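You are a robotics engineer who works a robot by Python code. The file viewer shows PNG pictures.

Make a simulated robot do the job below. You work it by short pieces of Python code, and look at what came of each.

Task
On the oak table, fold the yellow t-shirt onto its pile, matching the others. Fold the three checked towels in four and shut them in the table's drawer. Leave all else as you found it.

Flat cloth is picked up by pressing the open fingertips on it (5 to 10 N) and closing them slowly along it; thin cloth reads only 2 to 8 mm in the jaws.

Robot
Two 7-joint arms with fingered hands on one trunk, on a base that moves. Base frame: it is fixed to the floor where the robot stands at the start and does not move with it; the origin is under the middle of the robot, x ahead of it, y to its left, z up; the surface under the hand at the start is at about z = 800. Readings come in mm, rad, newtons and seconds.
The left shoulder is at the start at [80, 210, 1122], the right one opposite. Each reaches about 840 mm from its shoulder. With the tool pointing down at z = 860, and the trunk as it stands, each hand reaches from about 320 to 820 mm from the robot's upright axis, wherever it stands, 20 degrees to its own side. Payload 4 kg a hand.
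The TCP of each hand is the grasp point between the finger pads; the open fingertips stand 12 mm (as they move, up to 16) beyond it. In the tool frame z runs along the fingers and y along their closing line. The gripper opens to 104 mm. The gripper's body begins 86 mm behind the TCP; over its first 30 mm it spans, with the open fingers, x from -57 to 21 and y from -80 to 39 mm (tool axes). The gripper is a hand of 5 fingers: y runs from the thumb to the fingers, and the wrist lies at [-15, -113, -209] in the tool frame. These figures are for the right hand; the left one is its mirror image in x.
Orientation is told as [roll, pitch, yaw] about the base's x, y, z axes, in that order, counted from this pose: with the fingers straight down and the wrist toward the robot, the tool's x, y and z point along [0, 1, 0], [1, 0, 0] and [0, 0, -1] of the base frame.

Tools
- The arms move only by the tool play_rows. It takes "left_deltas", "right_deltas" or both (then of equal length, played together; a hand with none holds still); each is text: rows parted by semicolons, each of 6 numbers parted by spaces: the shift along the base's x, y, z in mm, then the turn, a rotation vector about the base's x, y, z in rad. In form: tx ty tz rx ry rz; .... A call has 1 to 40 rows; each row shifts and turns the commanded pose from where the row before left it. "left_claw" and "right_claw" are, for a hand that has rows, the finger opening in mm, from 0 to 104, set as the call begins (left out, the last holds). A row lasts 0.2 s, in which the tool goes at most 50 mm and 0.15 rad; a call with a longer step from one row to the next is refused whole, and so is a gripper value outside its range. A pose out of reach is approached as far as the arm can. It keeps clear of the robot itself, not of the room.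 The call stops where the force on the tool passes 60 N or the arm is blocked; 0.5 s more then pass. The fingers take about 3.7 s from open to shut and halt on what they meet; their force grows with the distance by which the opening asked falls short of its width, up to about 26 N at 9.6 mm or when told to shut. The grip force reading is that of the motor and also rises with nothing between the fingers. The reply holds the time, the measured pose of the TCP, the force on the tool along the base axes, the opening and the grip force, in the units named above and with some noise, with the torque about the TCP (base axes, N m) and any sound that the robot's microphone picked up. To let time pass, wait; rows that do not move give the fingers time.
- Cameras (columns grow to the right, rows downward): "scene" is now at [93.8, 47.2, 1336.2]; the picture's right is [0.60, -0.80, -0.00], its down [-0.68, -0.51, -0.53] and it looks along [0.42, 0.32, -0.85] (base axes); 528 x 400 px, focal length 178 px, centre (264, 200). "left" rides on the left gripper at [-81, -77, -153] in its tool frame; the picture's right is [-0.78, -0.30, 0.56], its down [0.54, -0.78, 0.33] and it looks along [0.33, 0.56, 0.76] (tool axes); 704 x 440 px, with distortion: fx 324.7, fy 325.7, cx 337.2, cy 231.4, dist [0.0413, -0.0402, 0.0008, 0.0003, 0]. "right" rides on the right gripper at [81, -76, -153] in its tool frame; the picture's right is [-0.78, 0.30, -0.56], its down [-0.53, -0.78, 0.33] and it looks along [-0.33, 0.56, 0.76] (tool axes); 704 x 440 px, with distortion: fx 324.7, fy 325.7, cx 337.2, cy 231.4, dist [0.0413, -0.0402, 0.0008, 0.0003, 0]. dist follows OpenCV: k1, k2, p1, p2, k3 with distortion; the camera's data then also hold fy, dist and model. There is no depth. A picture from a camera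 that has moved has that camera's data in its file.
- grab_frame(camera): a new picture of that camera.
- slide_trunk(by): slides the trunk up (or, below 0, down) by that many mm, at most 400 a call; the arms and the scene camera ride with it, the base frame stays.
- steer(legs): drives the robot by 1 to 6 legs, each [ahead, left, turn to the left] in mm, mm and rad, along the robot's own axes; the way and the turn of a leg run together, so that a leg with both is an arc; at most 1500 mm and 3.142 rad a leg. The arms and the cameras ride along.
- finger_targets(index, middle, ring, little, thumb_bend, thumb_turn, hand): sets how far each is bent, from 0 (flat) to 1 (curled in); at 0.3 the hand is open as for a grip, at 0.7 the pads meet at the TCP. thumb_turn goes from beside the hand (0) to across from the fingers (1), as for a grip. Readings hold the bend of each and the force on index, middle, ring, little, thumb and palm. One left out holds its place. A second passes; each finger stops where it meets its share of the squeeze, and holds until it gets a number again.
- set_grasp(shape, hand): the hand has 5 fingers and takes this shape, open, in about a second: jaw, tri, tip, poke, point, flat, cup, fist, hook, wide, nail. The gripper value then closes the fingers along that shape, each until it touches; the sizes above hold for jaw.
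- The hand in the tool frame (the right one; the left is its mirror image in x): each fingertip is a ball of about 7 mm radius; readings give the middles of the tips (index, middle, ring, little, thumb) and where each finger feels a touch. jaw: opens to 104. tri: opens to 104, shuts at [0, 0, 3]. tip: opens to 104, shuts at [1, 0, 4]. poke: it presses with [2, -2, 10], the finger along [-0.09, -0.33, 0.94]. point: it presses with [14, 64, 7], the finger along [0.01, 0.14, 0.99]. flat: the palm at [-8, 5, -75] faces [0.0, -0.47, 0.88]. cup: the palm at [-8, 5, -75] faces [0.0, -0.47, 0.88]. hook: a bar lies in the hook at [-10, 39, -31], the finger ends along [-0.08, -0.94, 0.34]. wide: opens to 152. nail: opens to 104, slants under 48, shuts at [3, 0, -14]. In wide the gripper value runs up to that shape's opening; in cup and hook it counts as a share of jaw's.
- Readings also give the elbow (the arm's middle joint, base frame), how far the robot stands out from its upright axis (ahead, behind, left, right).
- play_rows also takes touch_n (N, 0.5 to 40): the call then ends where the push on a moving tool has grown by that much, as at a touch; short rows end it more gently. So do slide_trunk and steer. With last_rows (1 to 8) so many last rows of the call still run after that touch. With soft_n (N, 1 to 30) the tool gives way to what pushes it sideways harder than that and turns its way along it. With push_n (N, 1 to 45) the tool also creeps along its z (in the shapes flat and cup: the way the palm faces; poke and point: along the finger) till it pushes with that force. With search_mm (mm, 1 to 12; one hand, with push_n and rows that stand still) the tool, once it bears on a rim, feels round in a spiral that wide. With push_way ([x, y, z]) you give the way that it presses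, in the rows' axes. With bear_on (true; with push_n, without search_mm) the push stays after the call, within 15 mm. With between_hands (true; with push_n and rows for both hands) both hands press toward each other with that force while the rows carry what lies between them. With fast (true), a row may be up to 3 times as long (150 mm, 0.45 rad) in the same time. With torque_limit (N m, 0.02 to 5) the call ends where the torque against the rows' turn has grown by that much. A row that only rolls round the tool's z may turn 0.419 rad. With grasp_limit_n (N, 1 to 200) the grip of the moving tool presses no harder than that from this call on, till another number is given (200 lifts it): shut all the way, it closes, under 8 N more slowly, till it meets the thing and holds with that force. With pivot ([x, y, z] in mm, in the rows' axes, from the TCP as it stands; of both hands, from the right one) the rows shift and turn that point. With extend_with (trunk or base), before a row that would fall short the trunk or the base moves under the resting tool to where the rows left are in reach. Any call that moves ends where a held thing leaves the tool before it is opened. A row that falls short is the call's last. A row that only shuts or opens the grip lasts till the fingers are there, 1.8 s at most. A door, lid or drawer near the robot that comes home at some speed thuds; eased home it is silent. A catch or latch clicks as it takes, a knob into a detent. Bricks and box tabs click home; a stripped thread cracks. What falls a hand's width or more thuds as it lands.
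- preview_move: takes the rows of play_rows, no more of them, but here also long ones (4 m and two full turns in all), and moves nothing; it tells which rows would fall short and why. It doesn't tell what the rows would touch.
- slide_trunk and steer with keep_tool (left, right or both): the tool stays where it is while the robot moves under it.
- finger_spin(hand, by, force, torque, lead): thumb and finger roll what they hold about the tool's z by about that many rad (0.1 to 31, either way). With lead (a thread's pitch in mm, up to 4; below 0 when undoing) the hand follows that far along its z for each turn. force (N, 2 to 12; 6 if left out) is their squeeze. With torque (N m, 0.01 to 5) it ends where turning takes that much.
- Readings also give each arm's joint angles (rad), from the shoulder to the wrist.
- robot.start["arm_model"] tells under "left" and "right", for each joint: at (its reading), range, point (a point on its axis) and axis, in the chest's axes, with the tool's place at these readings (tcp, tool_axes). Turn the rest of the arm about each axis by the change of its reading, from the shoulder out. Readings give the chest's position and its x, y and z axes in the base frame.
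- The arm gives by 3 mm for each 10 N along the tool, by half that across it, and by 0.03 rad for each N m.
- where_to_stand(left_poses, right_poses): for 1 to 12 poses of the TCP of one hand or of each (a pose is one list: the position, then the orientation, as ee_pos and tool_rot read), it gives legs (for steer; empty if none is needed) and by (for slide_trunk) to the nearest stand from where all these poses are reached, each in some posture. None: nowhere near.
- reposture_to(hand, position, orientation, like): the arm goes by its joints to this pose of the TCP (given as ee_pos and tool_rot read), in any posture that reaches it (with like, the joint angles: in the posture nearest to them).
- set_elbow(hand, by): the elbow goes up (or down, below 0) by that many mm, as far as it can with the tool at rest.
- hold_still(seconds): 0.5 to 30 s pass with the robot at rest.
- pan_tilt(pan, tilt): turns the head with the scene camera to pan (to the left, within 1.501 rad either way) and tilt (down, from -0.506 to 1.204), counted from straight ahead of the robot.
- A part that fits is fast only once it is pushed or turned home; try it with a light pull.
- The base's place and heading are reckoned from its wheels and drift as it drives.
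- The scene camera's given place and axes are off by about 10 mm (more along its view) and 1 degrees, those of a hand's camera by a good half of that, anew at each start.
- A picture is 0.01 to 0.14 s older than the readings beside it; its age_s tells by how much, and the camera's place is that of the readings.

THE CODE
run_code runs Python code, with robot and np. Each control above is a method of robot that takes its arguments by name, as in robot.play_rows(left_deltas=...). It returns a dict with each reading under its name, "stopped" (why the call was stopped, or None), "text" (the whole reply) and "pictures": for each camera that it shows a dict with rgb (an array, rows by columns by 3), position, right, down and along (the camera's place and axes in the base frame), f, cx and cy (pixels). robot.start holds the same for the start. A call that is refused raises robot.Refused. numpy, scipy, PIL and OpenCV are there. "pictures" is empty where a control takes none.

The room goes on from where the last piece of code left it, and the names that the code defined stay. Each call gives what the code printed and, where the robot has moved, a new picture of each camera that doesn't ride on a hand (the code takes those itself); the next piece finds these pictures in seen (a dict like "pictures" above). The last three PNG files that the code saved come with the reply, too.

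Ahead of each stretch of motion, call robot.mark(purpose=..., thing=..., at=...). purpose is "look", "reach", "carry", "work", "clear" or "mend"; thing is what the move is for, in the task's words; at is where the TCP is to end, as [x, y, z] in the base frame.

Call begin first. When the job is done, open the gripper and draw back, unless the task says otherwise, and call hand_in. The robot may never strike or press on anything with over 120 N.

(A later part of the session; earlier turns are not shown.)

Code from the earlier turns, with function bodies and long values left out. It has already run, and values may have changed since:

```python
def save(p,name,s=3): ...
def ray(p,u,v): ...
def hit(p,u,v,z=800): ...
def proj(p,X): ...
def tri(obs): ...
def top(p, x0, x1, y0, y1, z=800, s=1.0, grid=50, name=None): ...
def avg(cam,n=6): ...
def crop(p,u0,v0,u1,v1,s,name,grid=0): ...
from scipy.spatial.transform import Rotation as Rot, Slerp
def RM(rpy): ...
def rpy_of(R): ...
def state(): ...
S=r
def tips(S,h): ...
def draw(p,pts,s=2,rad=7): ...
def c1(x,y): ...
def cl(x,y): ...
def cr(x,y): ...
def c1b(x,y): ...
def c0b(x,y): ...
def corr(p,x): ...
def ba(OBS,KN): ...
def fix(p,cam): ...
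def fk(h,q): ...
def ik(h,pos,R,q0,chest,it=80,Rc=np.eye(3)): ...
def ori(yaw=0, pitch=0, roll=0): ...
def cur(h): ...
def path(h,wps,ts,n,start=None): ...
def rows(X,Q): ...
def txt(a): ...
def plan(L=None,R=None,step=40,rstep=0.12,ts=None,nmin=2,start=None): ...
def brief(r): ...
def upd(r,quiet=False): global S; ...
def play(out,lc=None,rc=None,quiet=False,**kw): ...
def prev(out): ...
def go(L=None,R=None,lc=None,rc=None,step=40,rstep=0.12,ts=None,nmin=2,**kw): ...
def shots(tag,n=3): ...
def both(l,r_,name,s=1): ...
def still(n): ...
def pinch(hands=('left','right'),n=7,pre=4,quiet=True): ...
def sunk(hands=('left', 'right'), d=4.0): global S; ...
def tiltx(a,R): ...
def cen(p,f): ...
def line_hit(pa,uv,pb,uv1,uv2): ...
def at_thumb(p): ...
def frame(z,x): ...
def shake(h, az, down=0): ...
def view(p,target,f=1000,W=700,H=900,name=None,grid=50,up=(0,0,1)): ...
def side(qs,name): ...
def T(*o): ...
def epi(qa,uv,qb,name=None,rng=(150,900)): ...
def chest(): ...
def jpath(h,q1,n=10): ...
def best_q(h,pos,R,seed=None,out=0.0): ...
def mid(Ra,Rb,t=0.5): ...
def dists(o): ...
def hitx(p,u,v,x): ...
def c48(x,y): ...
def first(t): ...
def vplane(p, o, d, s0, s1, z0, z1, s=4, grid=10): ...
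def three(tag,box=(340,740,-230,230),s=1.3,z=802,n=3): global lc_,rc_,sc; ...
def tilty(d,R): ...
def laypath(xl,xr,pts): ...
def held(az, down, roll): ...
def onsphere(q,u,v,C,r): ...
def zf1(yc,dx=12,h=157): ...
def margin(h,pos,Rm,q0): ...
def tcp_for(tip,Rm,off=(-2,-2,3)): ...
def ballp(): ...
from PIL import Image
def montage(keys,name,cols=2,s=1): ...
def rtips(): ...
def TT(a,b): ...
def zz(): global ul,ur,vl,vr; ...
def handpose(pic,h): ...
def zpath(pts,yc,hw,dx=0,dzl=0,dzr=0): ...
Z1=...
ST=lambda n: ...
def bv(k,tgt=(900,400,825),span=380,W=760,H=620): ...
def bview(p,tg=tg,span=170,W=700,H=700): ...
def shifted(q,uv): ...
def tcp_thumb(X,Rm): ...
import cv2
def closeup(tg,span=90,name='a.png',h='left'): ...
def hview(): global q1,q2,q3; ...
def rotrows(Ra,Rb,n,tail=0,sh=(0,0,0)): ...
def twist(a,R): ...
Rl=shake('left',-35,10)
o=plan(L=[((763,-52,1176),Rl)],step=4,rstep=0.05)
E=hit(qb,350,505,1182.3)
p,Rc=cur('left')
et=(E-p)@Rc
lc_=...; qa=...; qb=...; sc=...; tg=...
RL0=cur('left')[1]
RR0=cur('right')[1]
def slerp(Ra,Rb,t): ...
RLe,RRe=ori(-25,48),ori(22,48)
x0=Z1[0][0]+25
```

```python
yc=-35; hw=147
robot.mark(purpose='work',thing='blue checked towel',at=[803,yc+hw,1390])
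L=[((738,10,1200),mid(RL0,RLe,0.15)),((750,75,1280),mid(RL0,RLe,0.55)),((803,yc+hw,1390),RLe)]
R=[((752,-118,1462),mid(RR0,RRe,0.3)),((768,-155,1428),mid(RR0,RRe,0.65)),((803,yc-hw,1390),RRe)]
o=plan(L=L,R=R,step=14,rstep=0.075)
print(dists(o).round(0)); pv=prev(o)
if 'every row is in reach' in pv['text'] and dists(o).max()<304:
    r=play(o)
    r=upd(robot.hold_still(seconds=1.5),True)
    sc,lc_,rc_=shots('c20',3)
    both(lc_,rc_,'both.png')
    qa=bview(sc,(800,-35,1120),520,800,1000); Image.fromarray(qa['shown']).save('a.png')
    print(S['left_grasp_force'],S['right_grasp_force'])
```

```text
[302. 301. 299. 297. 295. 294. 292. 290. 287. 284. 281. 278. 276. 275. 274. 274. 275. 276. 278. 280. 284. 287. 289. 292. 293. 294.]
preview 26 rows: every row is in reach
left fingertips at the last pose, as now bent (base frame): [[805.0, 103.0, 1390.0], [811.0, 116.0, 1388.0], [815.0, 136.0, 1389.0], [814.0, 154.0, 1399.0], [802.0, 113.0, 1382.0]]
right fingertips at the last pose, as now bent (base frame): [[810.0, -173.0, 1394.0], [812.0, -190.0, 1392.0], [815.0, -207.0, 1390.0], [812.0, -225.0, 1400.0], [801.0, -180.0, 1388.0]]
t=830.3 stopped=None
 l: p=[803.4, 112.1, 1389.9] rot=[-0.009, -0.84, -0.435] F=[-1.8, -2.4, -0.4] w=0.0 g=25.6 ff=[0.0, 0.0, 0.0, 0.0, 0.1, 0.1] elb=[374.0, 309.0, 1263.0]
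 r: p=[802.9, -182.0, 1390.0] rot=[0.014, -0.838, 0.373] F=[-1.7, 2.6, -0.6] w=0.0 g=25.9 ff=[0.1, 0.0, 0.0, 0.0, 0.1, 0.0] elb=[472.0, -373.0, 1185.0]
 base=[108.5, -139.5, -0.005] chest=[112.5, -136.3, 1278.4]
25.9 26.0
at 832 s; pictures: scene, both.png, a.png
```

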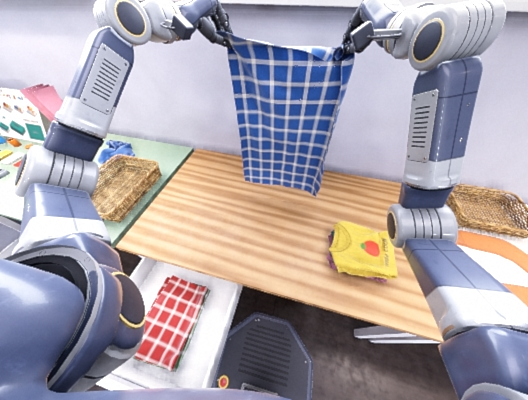

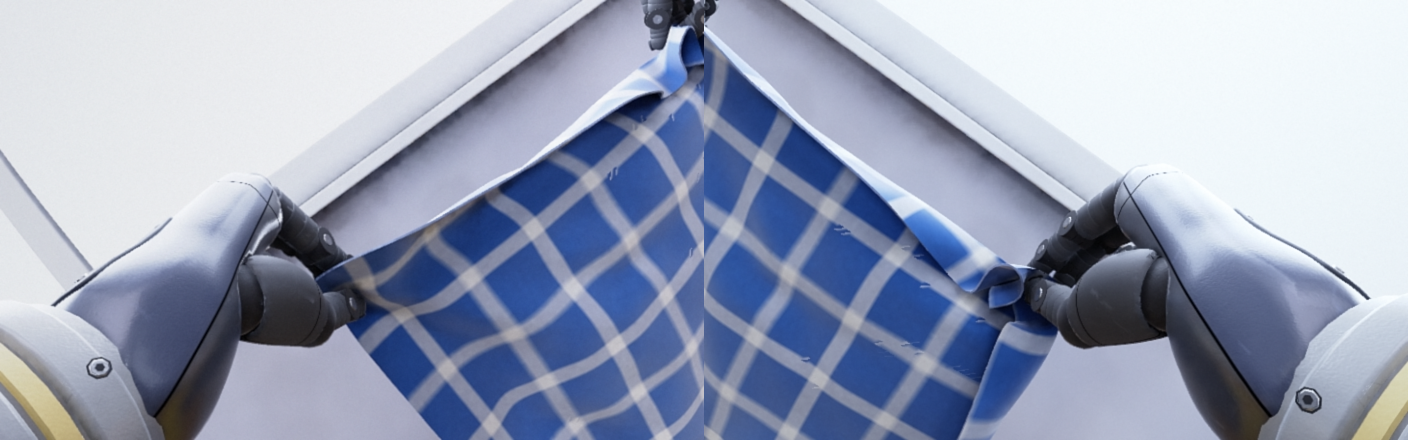

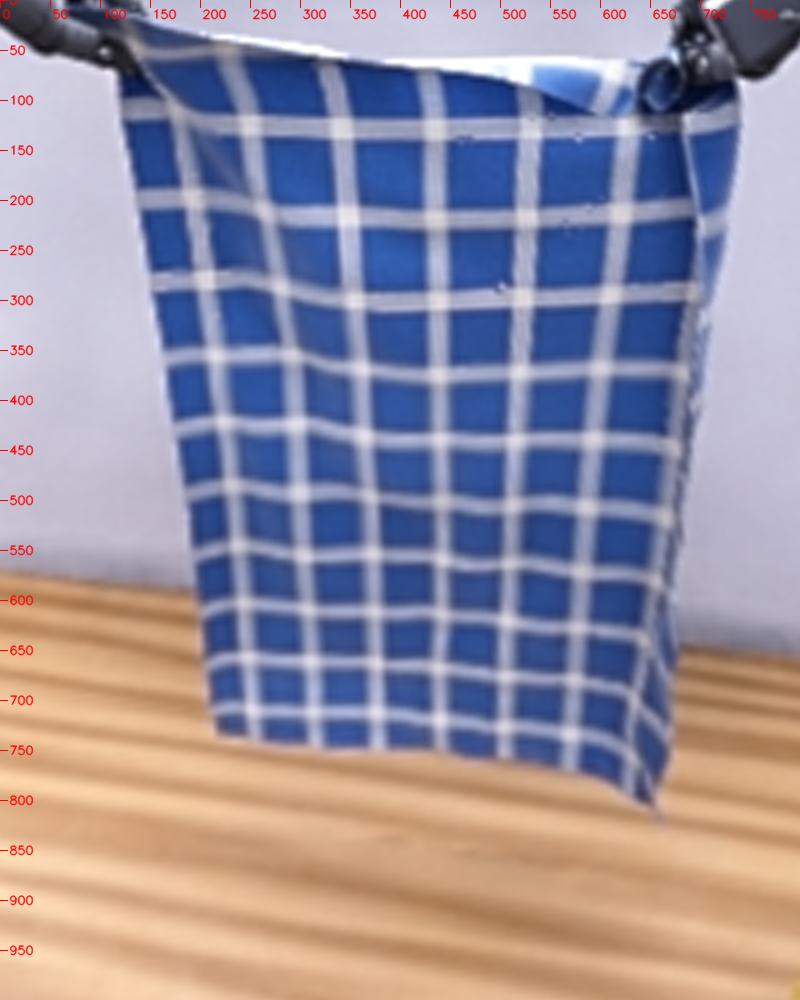

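```python
for u,v in [(215,737),(320,745),(440,752),(570,770),(630,785),(662,820)]:
    print((u,v),hit(qa,u,v,845).round(0),hitx(qa,u,v,808).round(0))
for yw,pt in ((45,48),(60,45),(75,40),(90,35)):
    o=plan(L=[((803,yc+hw,1380),RLe)],R=[((803,yc-hw,1380),ori(yw,pt))],step=14,rstep=0.075)
    pv=robot.preview_move(left_deltas=txt(o['left']),right_deltas=txt(o['right'])); print(yw,pv['text'].split('\n')[0][:200])
q4=bview(rc_,cur('right')[0]+[0,0,-40],200,900,900); Image.fromarray(q4['shown']).save('a.png')
```

```text
(215, 737) [836. 126. 845.] [808. 115. 875.]
(320, 745) [839.  38. 845.] [808.  30. 878.]
(440, 752) [845. -62. 845.] [808. -65. 884.]
(570, 770) [ 840. -168.  845.] [ 808. -165.  880.]
(630, 785) [ 831. -216.  845.] [ 808. -212.  870.]
(662, 820) [ 799. -239.  845.] [ 808. -240.  835.]
45 every row is in reach
60 every row is in reach
75 every row is in reach
90 right hand would fall short: row 14, 15, 16 (row 14: joint 4 at its end (1 is at the shoulder); short by 1.0 mm and 0.07 rad; no clear posture reaches the last pose from here; it does with the base 10
at 832 s; pictures: scene, a.png
```

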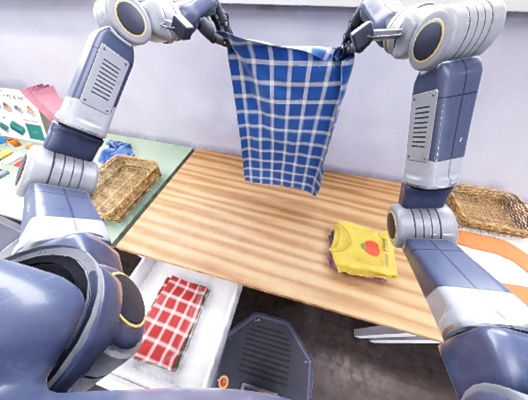

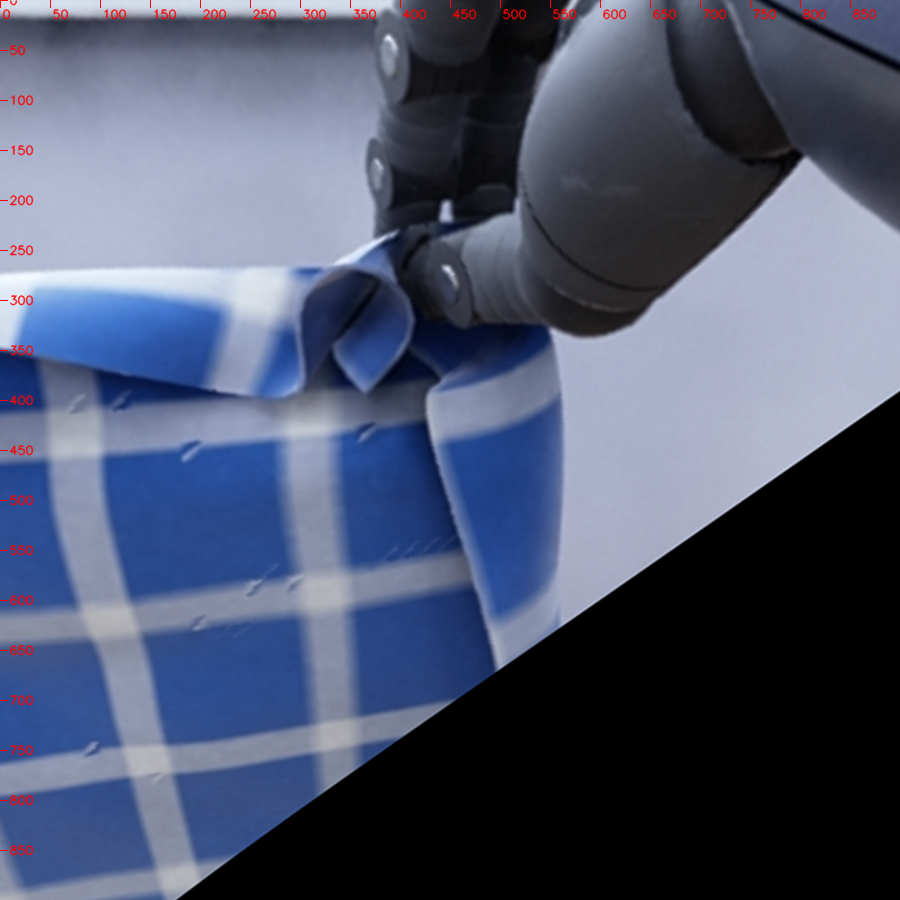

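```python
zs=[hitx(qa,440,v,815)[2] for v in (125,215,298,372,440,503,562,617,668,720,752)]; print(np.round(zs),np.round(np.diff(zs)))
o=plan(L=[((800,yc+hw,1372),RLe)],R=[((800,yc-hw,1372),ori(62,48))],step=14,rstep=0.075)
pv=prev(o)
if 'every row is in reach' in pv['text']:
    r=play(o)
    r=upd(robot.hold_still(seconds=1.5),True)
    sc,lc_,rc_=shots('c21',3)
    both(lc_,rc_,'both.png')
    qa=bview(sc,(800,-35,1120),520,800,1000); Image.fromarray(qa['shown']).save('a.png')
    print(S['left_grasp_force'],S['right_grasp_force'])
```

```text
[1354. 1304. 1255. 1206. 1158. 1110. 1062. 1013.  965.  912.  877.] [-49. -50. -48. -48. -48. -49. -49. -48. -53. -35.]
preview 11 rows: every row is in reach
left fingertips at the last pose, as now bent (base frame): [[802.0, 103.0, 1372.0], [808.0, 116.0, 1371.0], [812.0, 136.0, 1372.0], [810.0, 154.0, 1382.0], [799.0, 114.0, 1366.0]]
right fingertips at the last pose, as now bent (base frame): [[800.0, -170.0, 1377.0], [812.0, -182.0, 1374.0], [825.0, -194.0, 1373.0], [834.0, -209.0, 1382.0], [799.0, -182.0, 1370.0]]
t=834.8 stopped=None
 l: p=[800.3, 111.9, 1372.9] rot=[0.009, -0.84, -0.445] F=[-1.3, -1.2, 0.9] w=0.0 g=26.4 ff=[0.0, 0.1, 0.0, 0.0, 0.0, 0.0] elb=[368.0, 312.0, 1250.0]
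 r: p=[800.2, -182.4, 1372.2] rot=[-0.007, -0.836, 1.094] F=[-0.5, 0.5, -0.1] w=0.0 g=25.8 ff=[0.0, 0.0, 0.0, 0.0, 0.0, 0.0] elb=[481.0, -389.0, 1226.0]
 base=[108.5, -139.5, -0.005] chest=[112.7, -136.6, 1278.4]
26.4 26.0
at 836 s; pictures: scene, both.png, a.png
```

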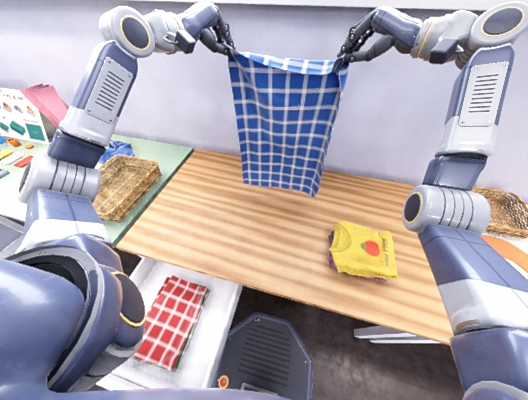

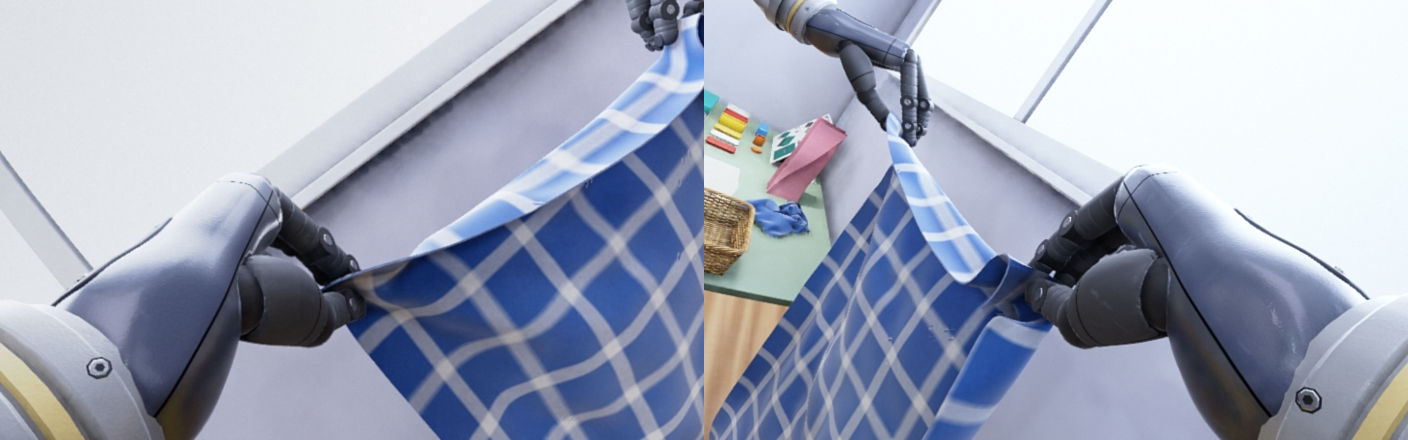

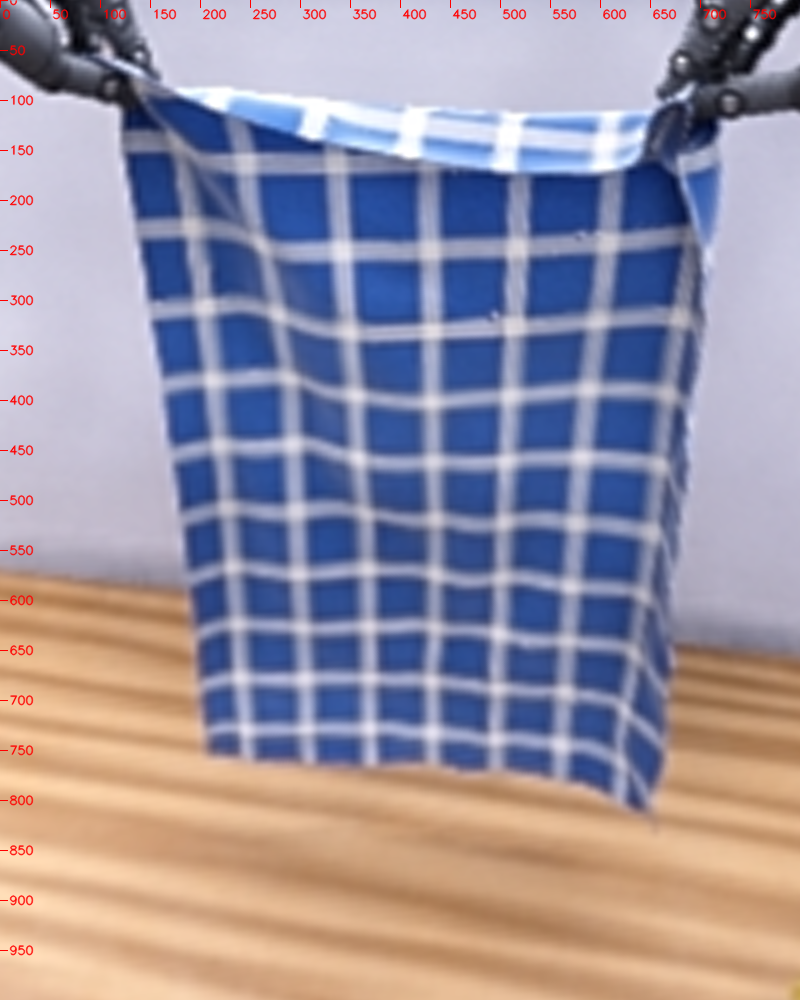

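```python
Zb=[(742,1332,-29,60,50,48),(650,1291,-34,58,52,47),(574,1237,-38,58,53,45),(497,1151,-40,61,53,42),(433,1043,-40,66,52,38)]
for yc_ in (-26,-33):
    L,R=zpath(Zb,yc_,150.5,22,-10,-10)
    o=plan(L=L,R=R,step=16,rstep=0.06)
    print(dists(o).round(0)); pv=prev(o)
```

```text
[295. 296. 297. 298. 300. 301. 301. 301. 301. 301. 301. 301. 301. 301. 301. 301. 301. 301. 301. 301. 301. 301. 301. 301. 301. 301. 301. 301. 301.
 301. 301. 301. 301. 301. 301. 301.]
preview 36 rows: every row is in reach
left fingertips at the last pose, as now bent (base frame): [[455.0, 115.0, 1032.0], [463.0, 126.0, 1032.0], [472.0, 145.0, 1032.0], [475.0, 163.0, 1041.0], [454.0, 127.0, 1026.0]]
right fingertips at the last pose, as now bent (base frame): [[455.0, -164.0, 1035.0], [467.0, -175.0, 1034.0], [481.0, -186.0, 1033.0], [491.0, -199.0, 1044.0], [453.0, -177.0, 1031.0]]
[295. 296. 297. 298. 300. 301. 301. 301. 301. 301. 301. 301. 301. 301. 301. 301. 301. 301. 301. 301. 301. 301. 301. 301. 301. 301. 301. 301. 301.
 301. 301. 301. 301. 301. 301. 301.]
preview 36 rows: every row is in reach
left fingertips at the last pose, as now bent (base frame): [[454.0, 108.0, 1033.0], [463.0, 119.0, 1032.0], [472.0, 138.0, 1032.0], [475.0, 156.0, 1041.0], [454.0, 120.0, 1026.0]]
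right fingertips at the last pose, as now bent (base frame): [[454.0, -171.0, 1036.0], [467.0, -182.0, 1034.0], [480.0, -193.0, 1033.0], [491.0, -206.0, 1044.0], [453.0, -183.0, 1031.0]]
at 836 s; pictures: scene
```

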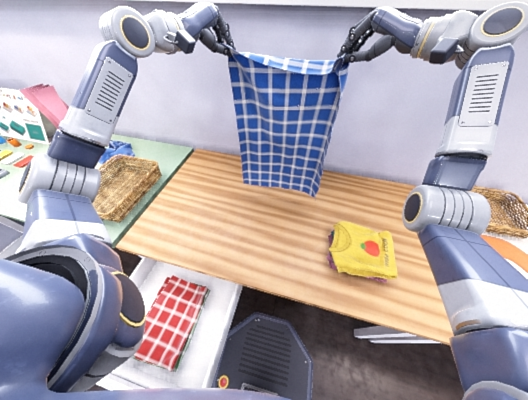

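```python
robot.mark(purpose='work',thing='blue checked towel',at=[455,124,1033])
L1,R1=zpath(Zb[:1],-32,150.5,22,-10,-10); L2,R2_=zpath(Zb[1:2],-26,150.5,22,-10,-10)
o=plan(L=L1+L2,R=R1+R2_,step=14,rstep=0.06)
pv=prev(o)
if 'every row is in reach' in pv['text']:
    r=play(o)
    sc,lc_,rc_=shots('c22',3)
    qa=bview(sc,(740,-35,1020),520,800,1000); Image.fromarray(qa['shown']).save('a.png')
    print(S['left_grasp_force'],S['right_grasp_force'])
```

```text
preview 14 rows: every row is in reach
left fingertips at the last pose, as now bent (base frame): [[673.0, 115.0, 1281.0], [680.0, 127.0, 1280.0], [687.0, 146.0, 1280.0], [688.0, 165.0, 1289.0], [671.0, 127.0, 1274.0]]
right fingertips at the last pose, as now bent (base frame): [[673.0, -164.0, 1285.0], [684.0, -177.0, 1283.0], [696.0, -190.0, 1281.0], [704.0, -205.0, 1291.0], [671.0, -176.0, 1279.0]]
t=839.5 stopped=None
 l: p=[671.7, 124.1, 1280.5] rot=[-0.002, -0.906, -0.588] F=[-2.4, -0.4, 0.5] w=0.0 g=25.5 ff=[0.0, 0.0, 0.1, 0.0, 0.0, 0.0] elb=[261.0, 321.0, 1125.0]
 r: p=[672.0, -176.2, 1281.3] rot=[0.009, -0.822, 1.004] F=[0.4, 1.2, -1.7] w=0.0 g=25.3 ff=[0.0, 0.1, 0.0, 0.0, 0.0, 0.1] elb=[409.0, -402.0, 1082.0]
 base=[108.5, -139.5, -0.005] chest=[111.5, -136.4, 1277.7]
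25.5 25.3
at 840 s; pictures: scene, a.png
```

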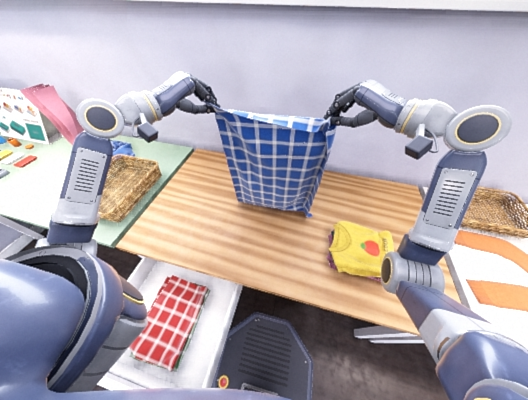

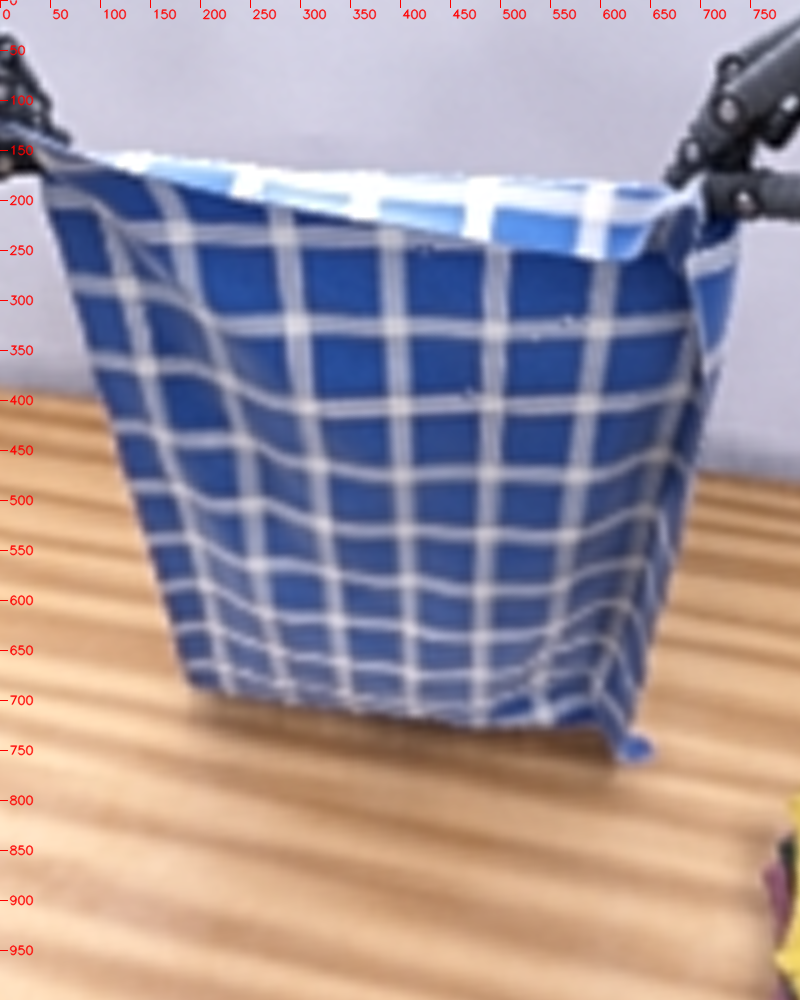

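```python
for u,v in [(190,688),(400,715),(590,730),(620,765),(652,748)]: print(hit(qa,u,v,802).round(0))
L,R=zpath(Zb[2:],-26,150.5,22,-10,-10)
o=plan(L=L,R=R,step=14,rstep=0.06)
pv=prev(o)
if 'every row is in reach' in pv['text']:
    r=play(o)
    sc,lc_,rc_=shots('c23',3)
    ims=[top(p,400,900,-300,220,802,1.3,50) for p in (sc,)]
    Image.fromarray(np.hstack(ims)).save('top.png'); both(lc_,rc_,'both.png')
    print(S['left_grasp_force'],S['right_grasp_force'])
```

```text
[730. 133. 802.]
[730. -37. 802.]
[ 739. -183.  802.]
[ 710. -206.  802.]
[ 729. -230.  802.]
preview 27 rows: every row is in reach
left fingertips at the last pose, as now bent (base frame): [[455.0, 115.0, 1033.0], [464.0, 126.0, 1032.0], [473.0, 145.0, 1032.0], [475.0, 163.0, 1041.0], [455.0, 127.0, 1026.0]]
right fingertips at the last pose, as now bent (base frame): [[455.0, -164.0, 1035.0], [467.0, -175.0, 1034.0], [481.0, -186.0, 1033.0], [492.0, -199.0, 1044.0], [453.0, -177.0, 1031.0]]
t=846.6 stopped=None
 l: p=[454.6, 125.0, 1032.6] rot=[0.007, -0.906, -0.702] F=[-2.0, -2.0, -0.8] w=0.0 g=25.9 ff=[0.0, 0.1, 0.0, 0.1, 0.0, 0.0] elb=[179.0, 19.0, 983.0]
 r: p=[454.7, -176.7, 1032.7] rot=[-0.005, -0.663, 1.154] F=[-0.5, 2.6, 0.4] w=0.0 g=26.5 ff=[0.1, 0.1, 0.1, 0.0, 0.0, 0.0] elb=[119.0, -323.0, 987.0]
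 base=[108.5, -139.5, -0.005] chest=[109.5, -137.0, 1278.2]
25.9 26.5
at 847 s; pictures: scene, top.png, both.png
```

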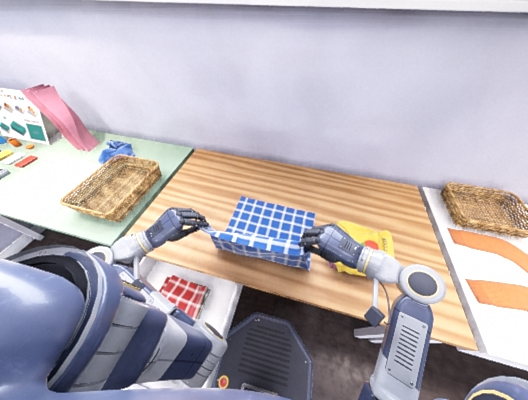

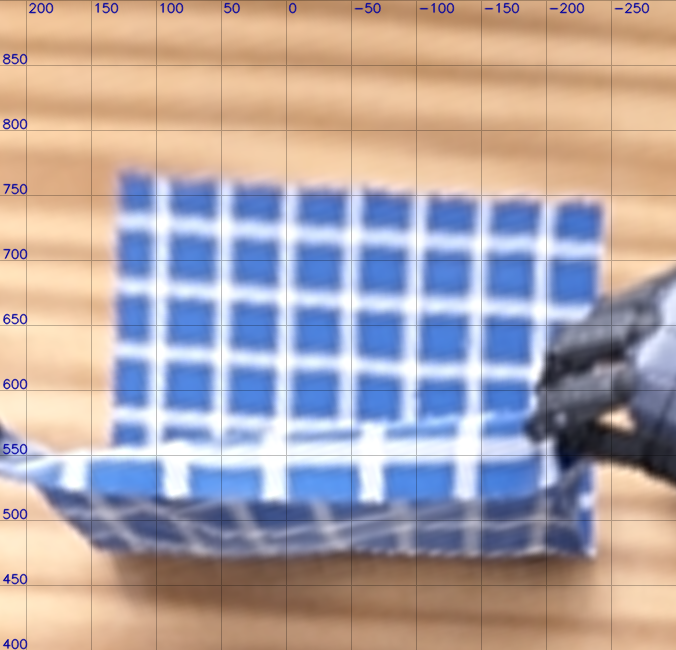

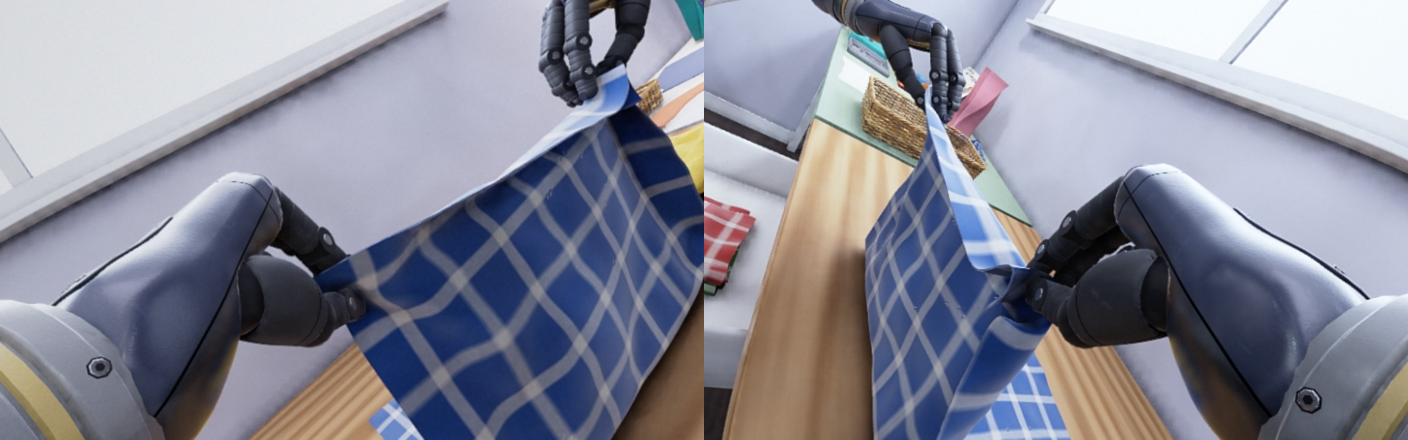

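```python
robot.mark(purpose='work',thing='blue checked towel',at=[729,107,821])
L=[((495,122,1018),ori(-38,48)),((570,117,948),ori(-32,38)),((660,111,870),ori(-20,22)),((702,108,850),ori(-16,16))]
R=[((488,-178,1014),ori(58,38)),((560,-181,943),ori(42,32)),((646,-185,868),ori(24,22)),((686,-187,849),ori(18,17))]
o=plan(L=L,R=R,step=14,rstep=0.06)
print(dists(o).round(0)); pv=prev(o)
if 'every row is in reach' in pv['text']:
    r=play(o)
    three('c24',(440,830,-290,190),1.2)
    print(S['left_grasp_force'],S['right_grasp_force'])
```

```text
[302. 301. 301. 300. 300. 300. 299. 299. 299. 299. 298. 298. 298. 298. 297. 297. 297. 297. 297. 296. 296. 296. 296. 295. 295.]
preview 25 rows: every row is in reach
left fingertips at the last pose, as now bent (base frame): [[705.0, 100.0, 847.0], [708.0, 113.0, 846.0], [710.0, 134.0, 849.0], [712.0, 150.0, 862.0], [698.0, 111.0, 846.0]]
right fingertips at the last pose, as now bent (base frame): [[695.0, -178.0, 847.0], [695.0, -195.0, 848.0], [696.0, -213.0, 849.0], [698.0, -228.0, 861.0], [684.0, -186.0, 848.0]]
t=852.1 stopped=None
 l: p=[702.1, 108.5, 850.3] rot=[-0.005, -0.276, -0.274] F=[-2.5, -2.5, 0.7] w=0.0 g=26.1 ff=[0.0, 0.0, 0.1, 0.0, 0.1, 0.0] elb=[245.0, 154.0, 995.0]
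 r: p=[686.4, -186.4, 849.2] rot=[-0.002, -0.293, 0.314] F=[-2.1, 2.7, -1.4] w=0.0 g=25.7 ff=[0.0, 0.0, 0.1, 0.1, 0.1, 0.0] elb=[251.0, -366.0, 985.0]
 base=[108.5, -139.5, -0.005] chest=[111.4, -136.9, 1278.8]
26.1 25.7
at 853 s; pictures: scene, top.png, both.png
```

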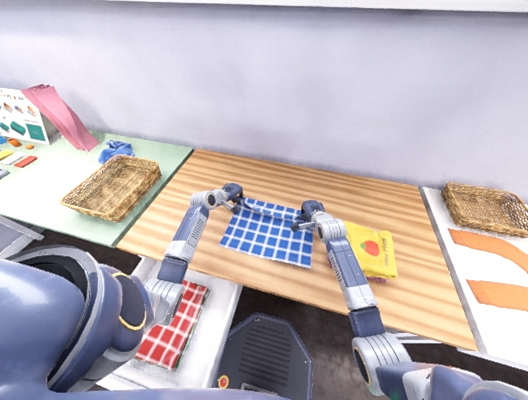

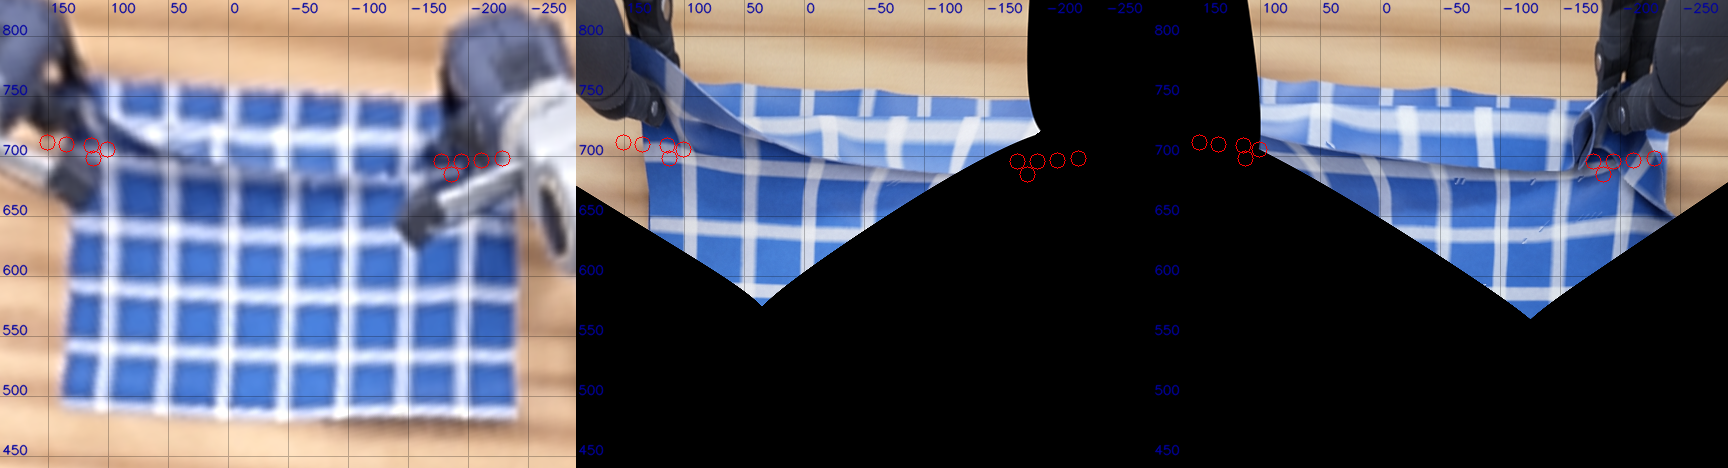

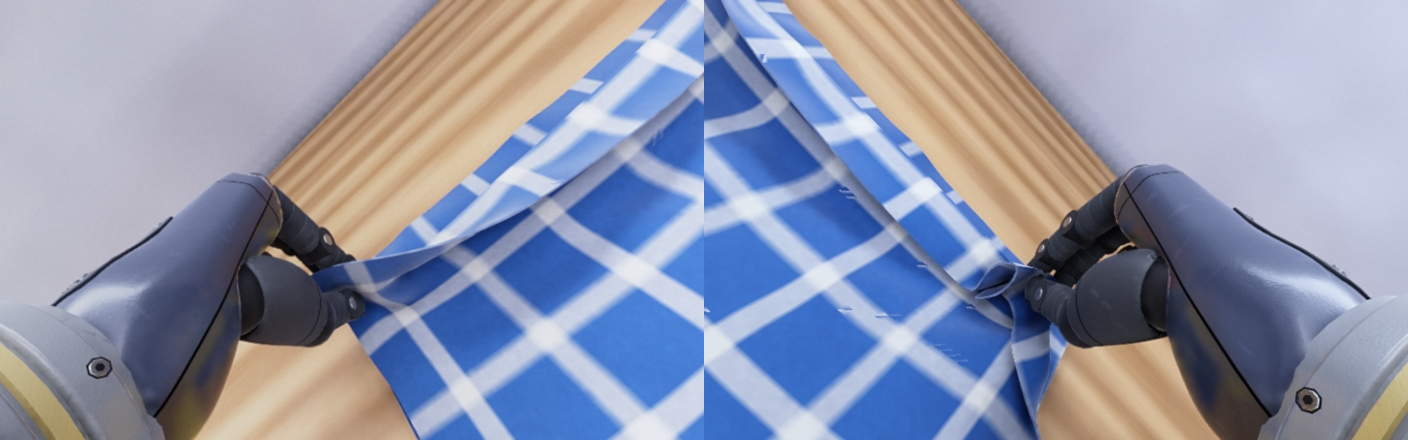

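```python
L=[((722,107,833),ori(-12,10)),((731,107,821),ori(-10,6))]
R=[((705,-187,833),ori(12,11)),((714,-187,821),ori(8,7))]
o=plan(L=L,R=R,step=7,rstep=0.05)
pv=prev(o)
if 'every row is in reach' in pv['text']:
    r=play(o,quiet=True)
    robot.mark(purpose='clear',thing='blue checked towel',at=[725,107,885])
    r=upd(robot.play_rows(left_deltas=ST(5),right_deltas=ST(5),left_claw=40,right_claw=40))
    three('c25',(600,830,-290,190),1.2,n=2)
    qa=bview(lc_,(735,100,805),170,700,700); qb=bview(rc_,(720,-185,805),170,700,700); side([qa,qb],'sv.png')
```

```text
preview 7 rows: every row is in reach
left fingertips at the last pose, as now bent (base frame): [[734.0, 99.0, 816.0], [737.0, 113.0, 816.0], [736.0, 133.0, 820.0], [738.0, 149.0, 833.0], [726.0, 109.0, 817.0]]
right fingertips at the last pose, as now bent (base frame): [[724.0, -181.0, 817.0], [721.0, -197.0, 819.0], [719.0, -215.0, 820.0], [721.0, -230.0, 833.0], [712.0, -186.0, 820.0]]
t=856.4 stopped=None
 l: p=[731.1, 106.6, 821.0] rot=[0.0, -0.108, -0.176] F=[-1.7, 0.8, 2.0] w=39.1 g=0.1 ff=[0.0, 0.0, 0.1, 0.0, 0.0, 0.1] elb=[298.0, 166.0, 1015.0]
 r: p=[714.3, -187.2, 820.6] rot=[-0.002, -0.127, 0.143] F=[-1.4, 0.9, 0.4] w=40.7 g=0.1 ff=[0.0, 0.1, 0.1, 0.0, 0.1, 0.0] elb=[306.0, -354.0, 1003.0]
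 base=[108.5, -139.5, -0.005] chest=[111.7, -136.7, 1278.7]
at 856 s; pictures: scene, top.png, both.png, sv.png
```

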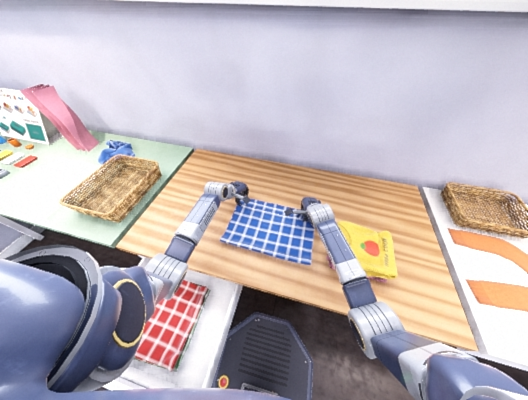

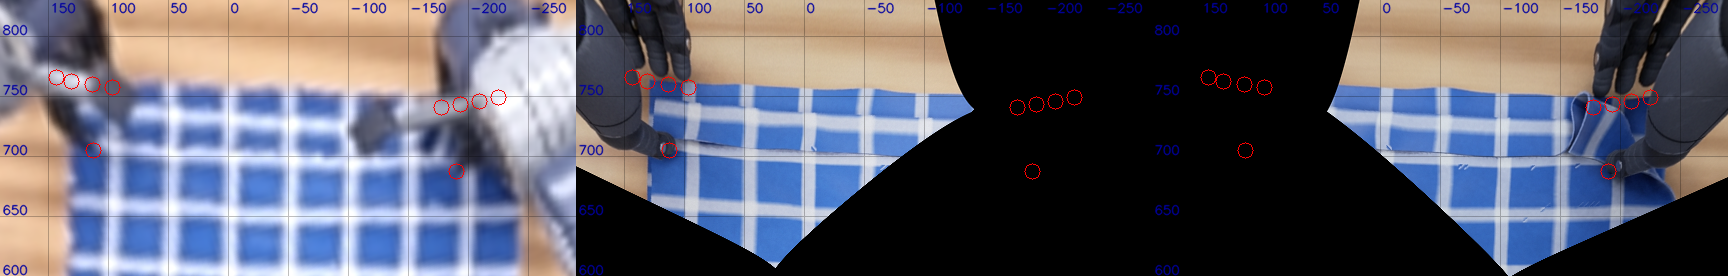

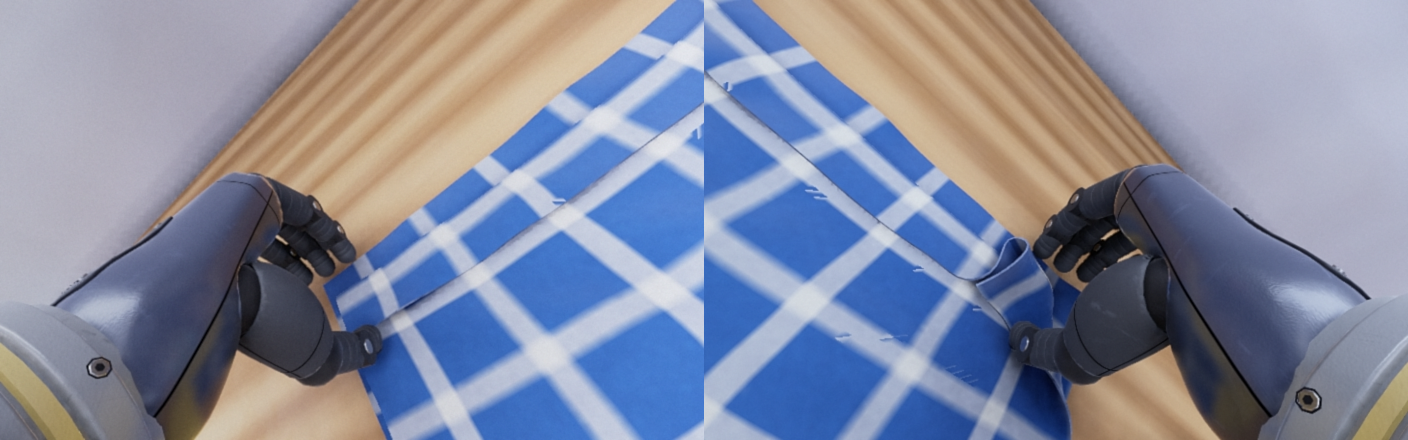

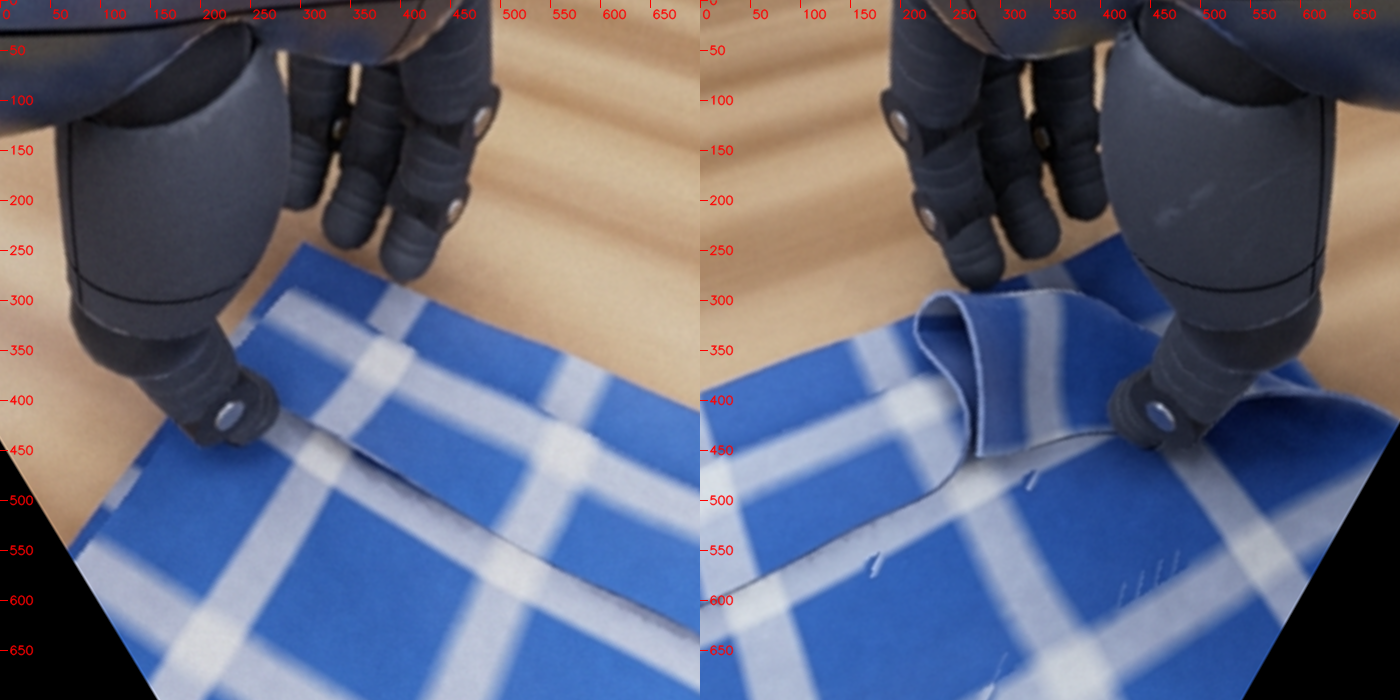

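```python
sc,lc_,rc_=shots('c26',4)
a=top(rc_,630,790,-270,-80,804,4.5,10); b=top(lc_,630,790,-20,170,804,4.5,10)
for im,h,y1 in ((a,'right',-80),(b,'left',170)):
    for t in tips(S,h)[[0,1,2,4]]: cv2.circle(im,(int((y1-t[1])*4.5),int((790-t[0])*4.5)),6,(255,255,0),-1)
Image.fromarray(np.hstack([b,a])).save('top.png')
top(sc,440,830,-290,190,803,2,50,'a.png')
print(tips(S,'right').round(0),tips(S,'left').round(0))
```

```text
[[ 741. -178.  820.]
 [ 743. -194.  822.]
 [ 745. -210.  824.]
 [ 749. -225.  837.]
 [ 687. -191.  815.]] [[757.  96. 820.]
 [760. 113. 820.]
 [762. 130. 824.]
 [766. 143. 837.]
 [704. 112. 815.]]
at 856 s; pictures: top.png, a.png
```

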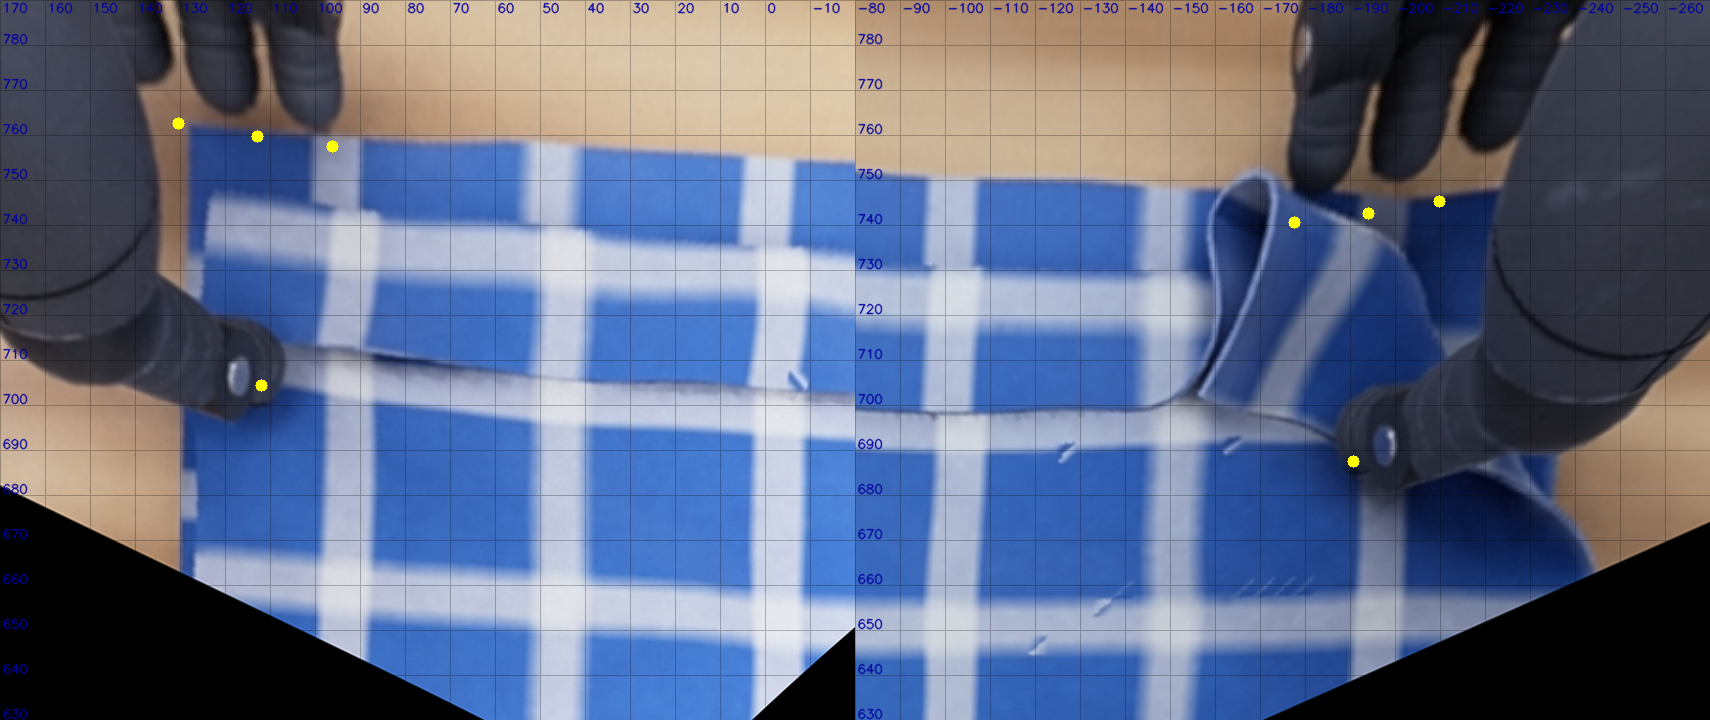

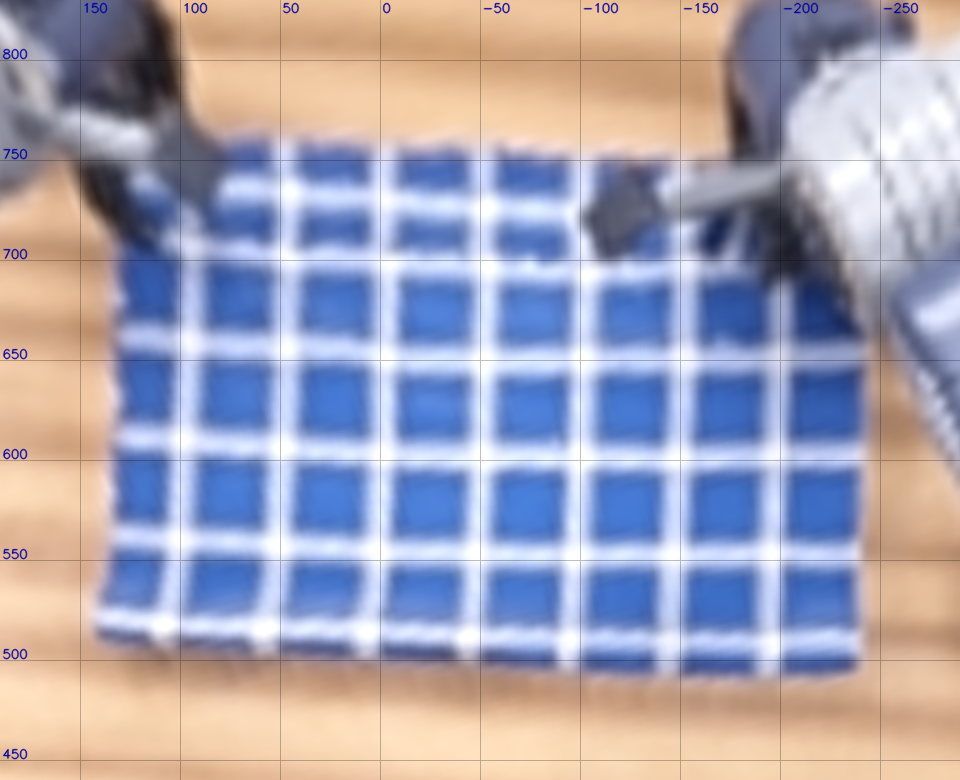

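```python
robot.mark(purpose='mend',thing='blue checked towel',at=[690,-195,850])
Rp=ori(-8,24)
L=[((728,108,840),ori(-10,6)),((715,112,875),ori(-10,8))]
R=[((712,-186,842),ori(6,12)),((682,-196,856),Rp)]
o=plan(L=L,R=R,step=9,rstep=0.06)
pv=prev(o)
if 'every row is in reach' in pv['text']:
    r=play(o,rc=70)
    rcprev=rc_
    sc,lc_,rc_=shots('c27',3)
    qb=bview(rc_,(700,-195,810),200,900,900); qo=bview(rcprev,(700,-195,810),200,700,900); side([qb,qo],'sv.png')
    print(tips(S,'right').round(0))
```

```text
preview 9 rows: every row is in reach
left fingertips at the last pose, as now bent (base frame): [[741.0, 101.0, 875.0], [744.0, 118.0, 875.0], [746.0, 135.0, 879.0], [749.0, 148.0, 891.0], [688.0, 117.0, 868.0]]
right fingertips at the last pose, as now bent (base frame): [[709.0, -194.0, 864.0], [706.0, -210.0, 865.0], [703.0, -227.0, 868.0], [698.0, -242.0, 879.0], [658.0, -193.0, 842.0]]
t=858.7 stopped=None
 l: p=[714.9, 112.2, 874.1] rot=[0.003, -0.138, -0.178] F=[-2.2, 0.2, -0.1] w=39.1 g=0.1 ff=[0.0, 0.0, 0.1, 0.1, 0.0, 0.0] elb=[281.0, 170.0, 1011.0]
 r: p=[682.2, -196.2, 856.4] rot=[0.005, -0.412, -0.145] F=[-1.0, -0.7, -1.0] w=68.0 g=0.1 ff=[0.1, 0.0, 0.0, 0.1, 0.1, 0.1] elb=[240.0, -349.0, 983.0]
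 base=[108.5, -139.5, -0.005] chest=[111.3, -136.6, 1279.3]
[[ 723. -196.  870.]
 [ 721. -213.  870.]
 [ 717. -229.  873.]
 [ 712. -244.  886.]
 [ 644. -191.  836.]]
at 859 s; pictures: scene, sv.png
```

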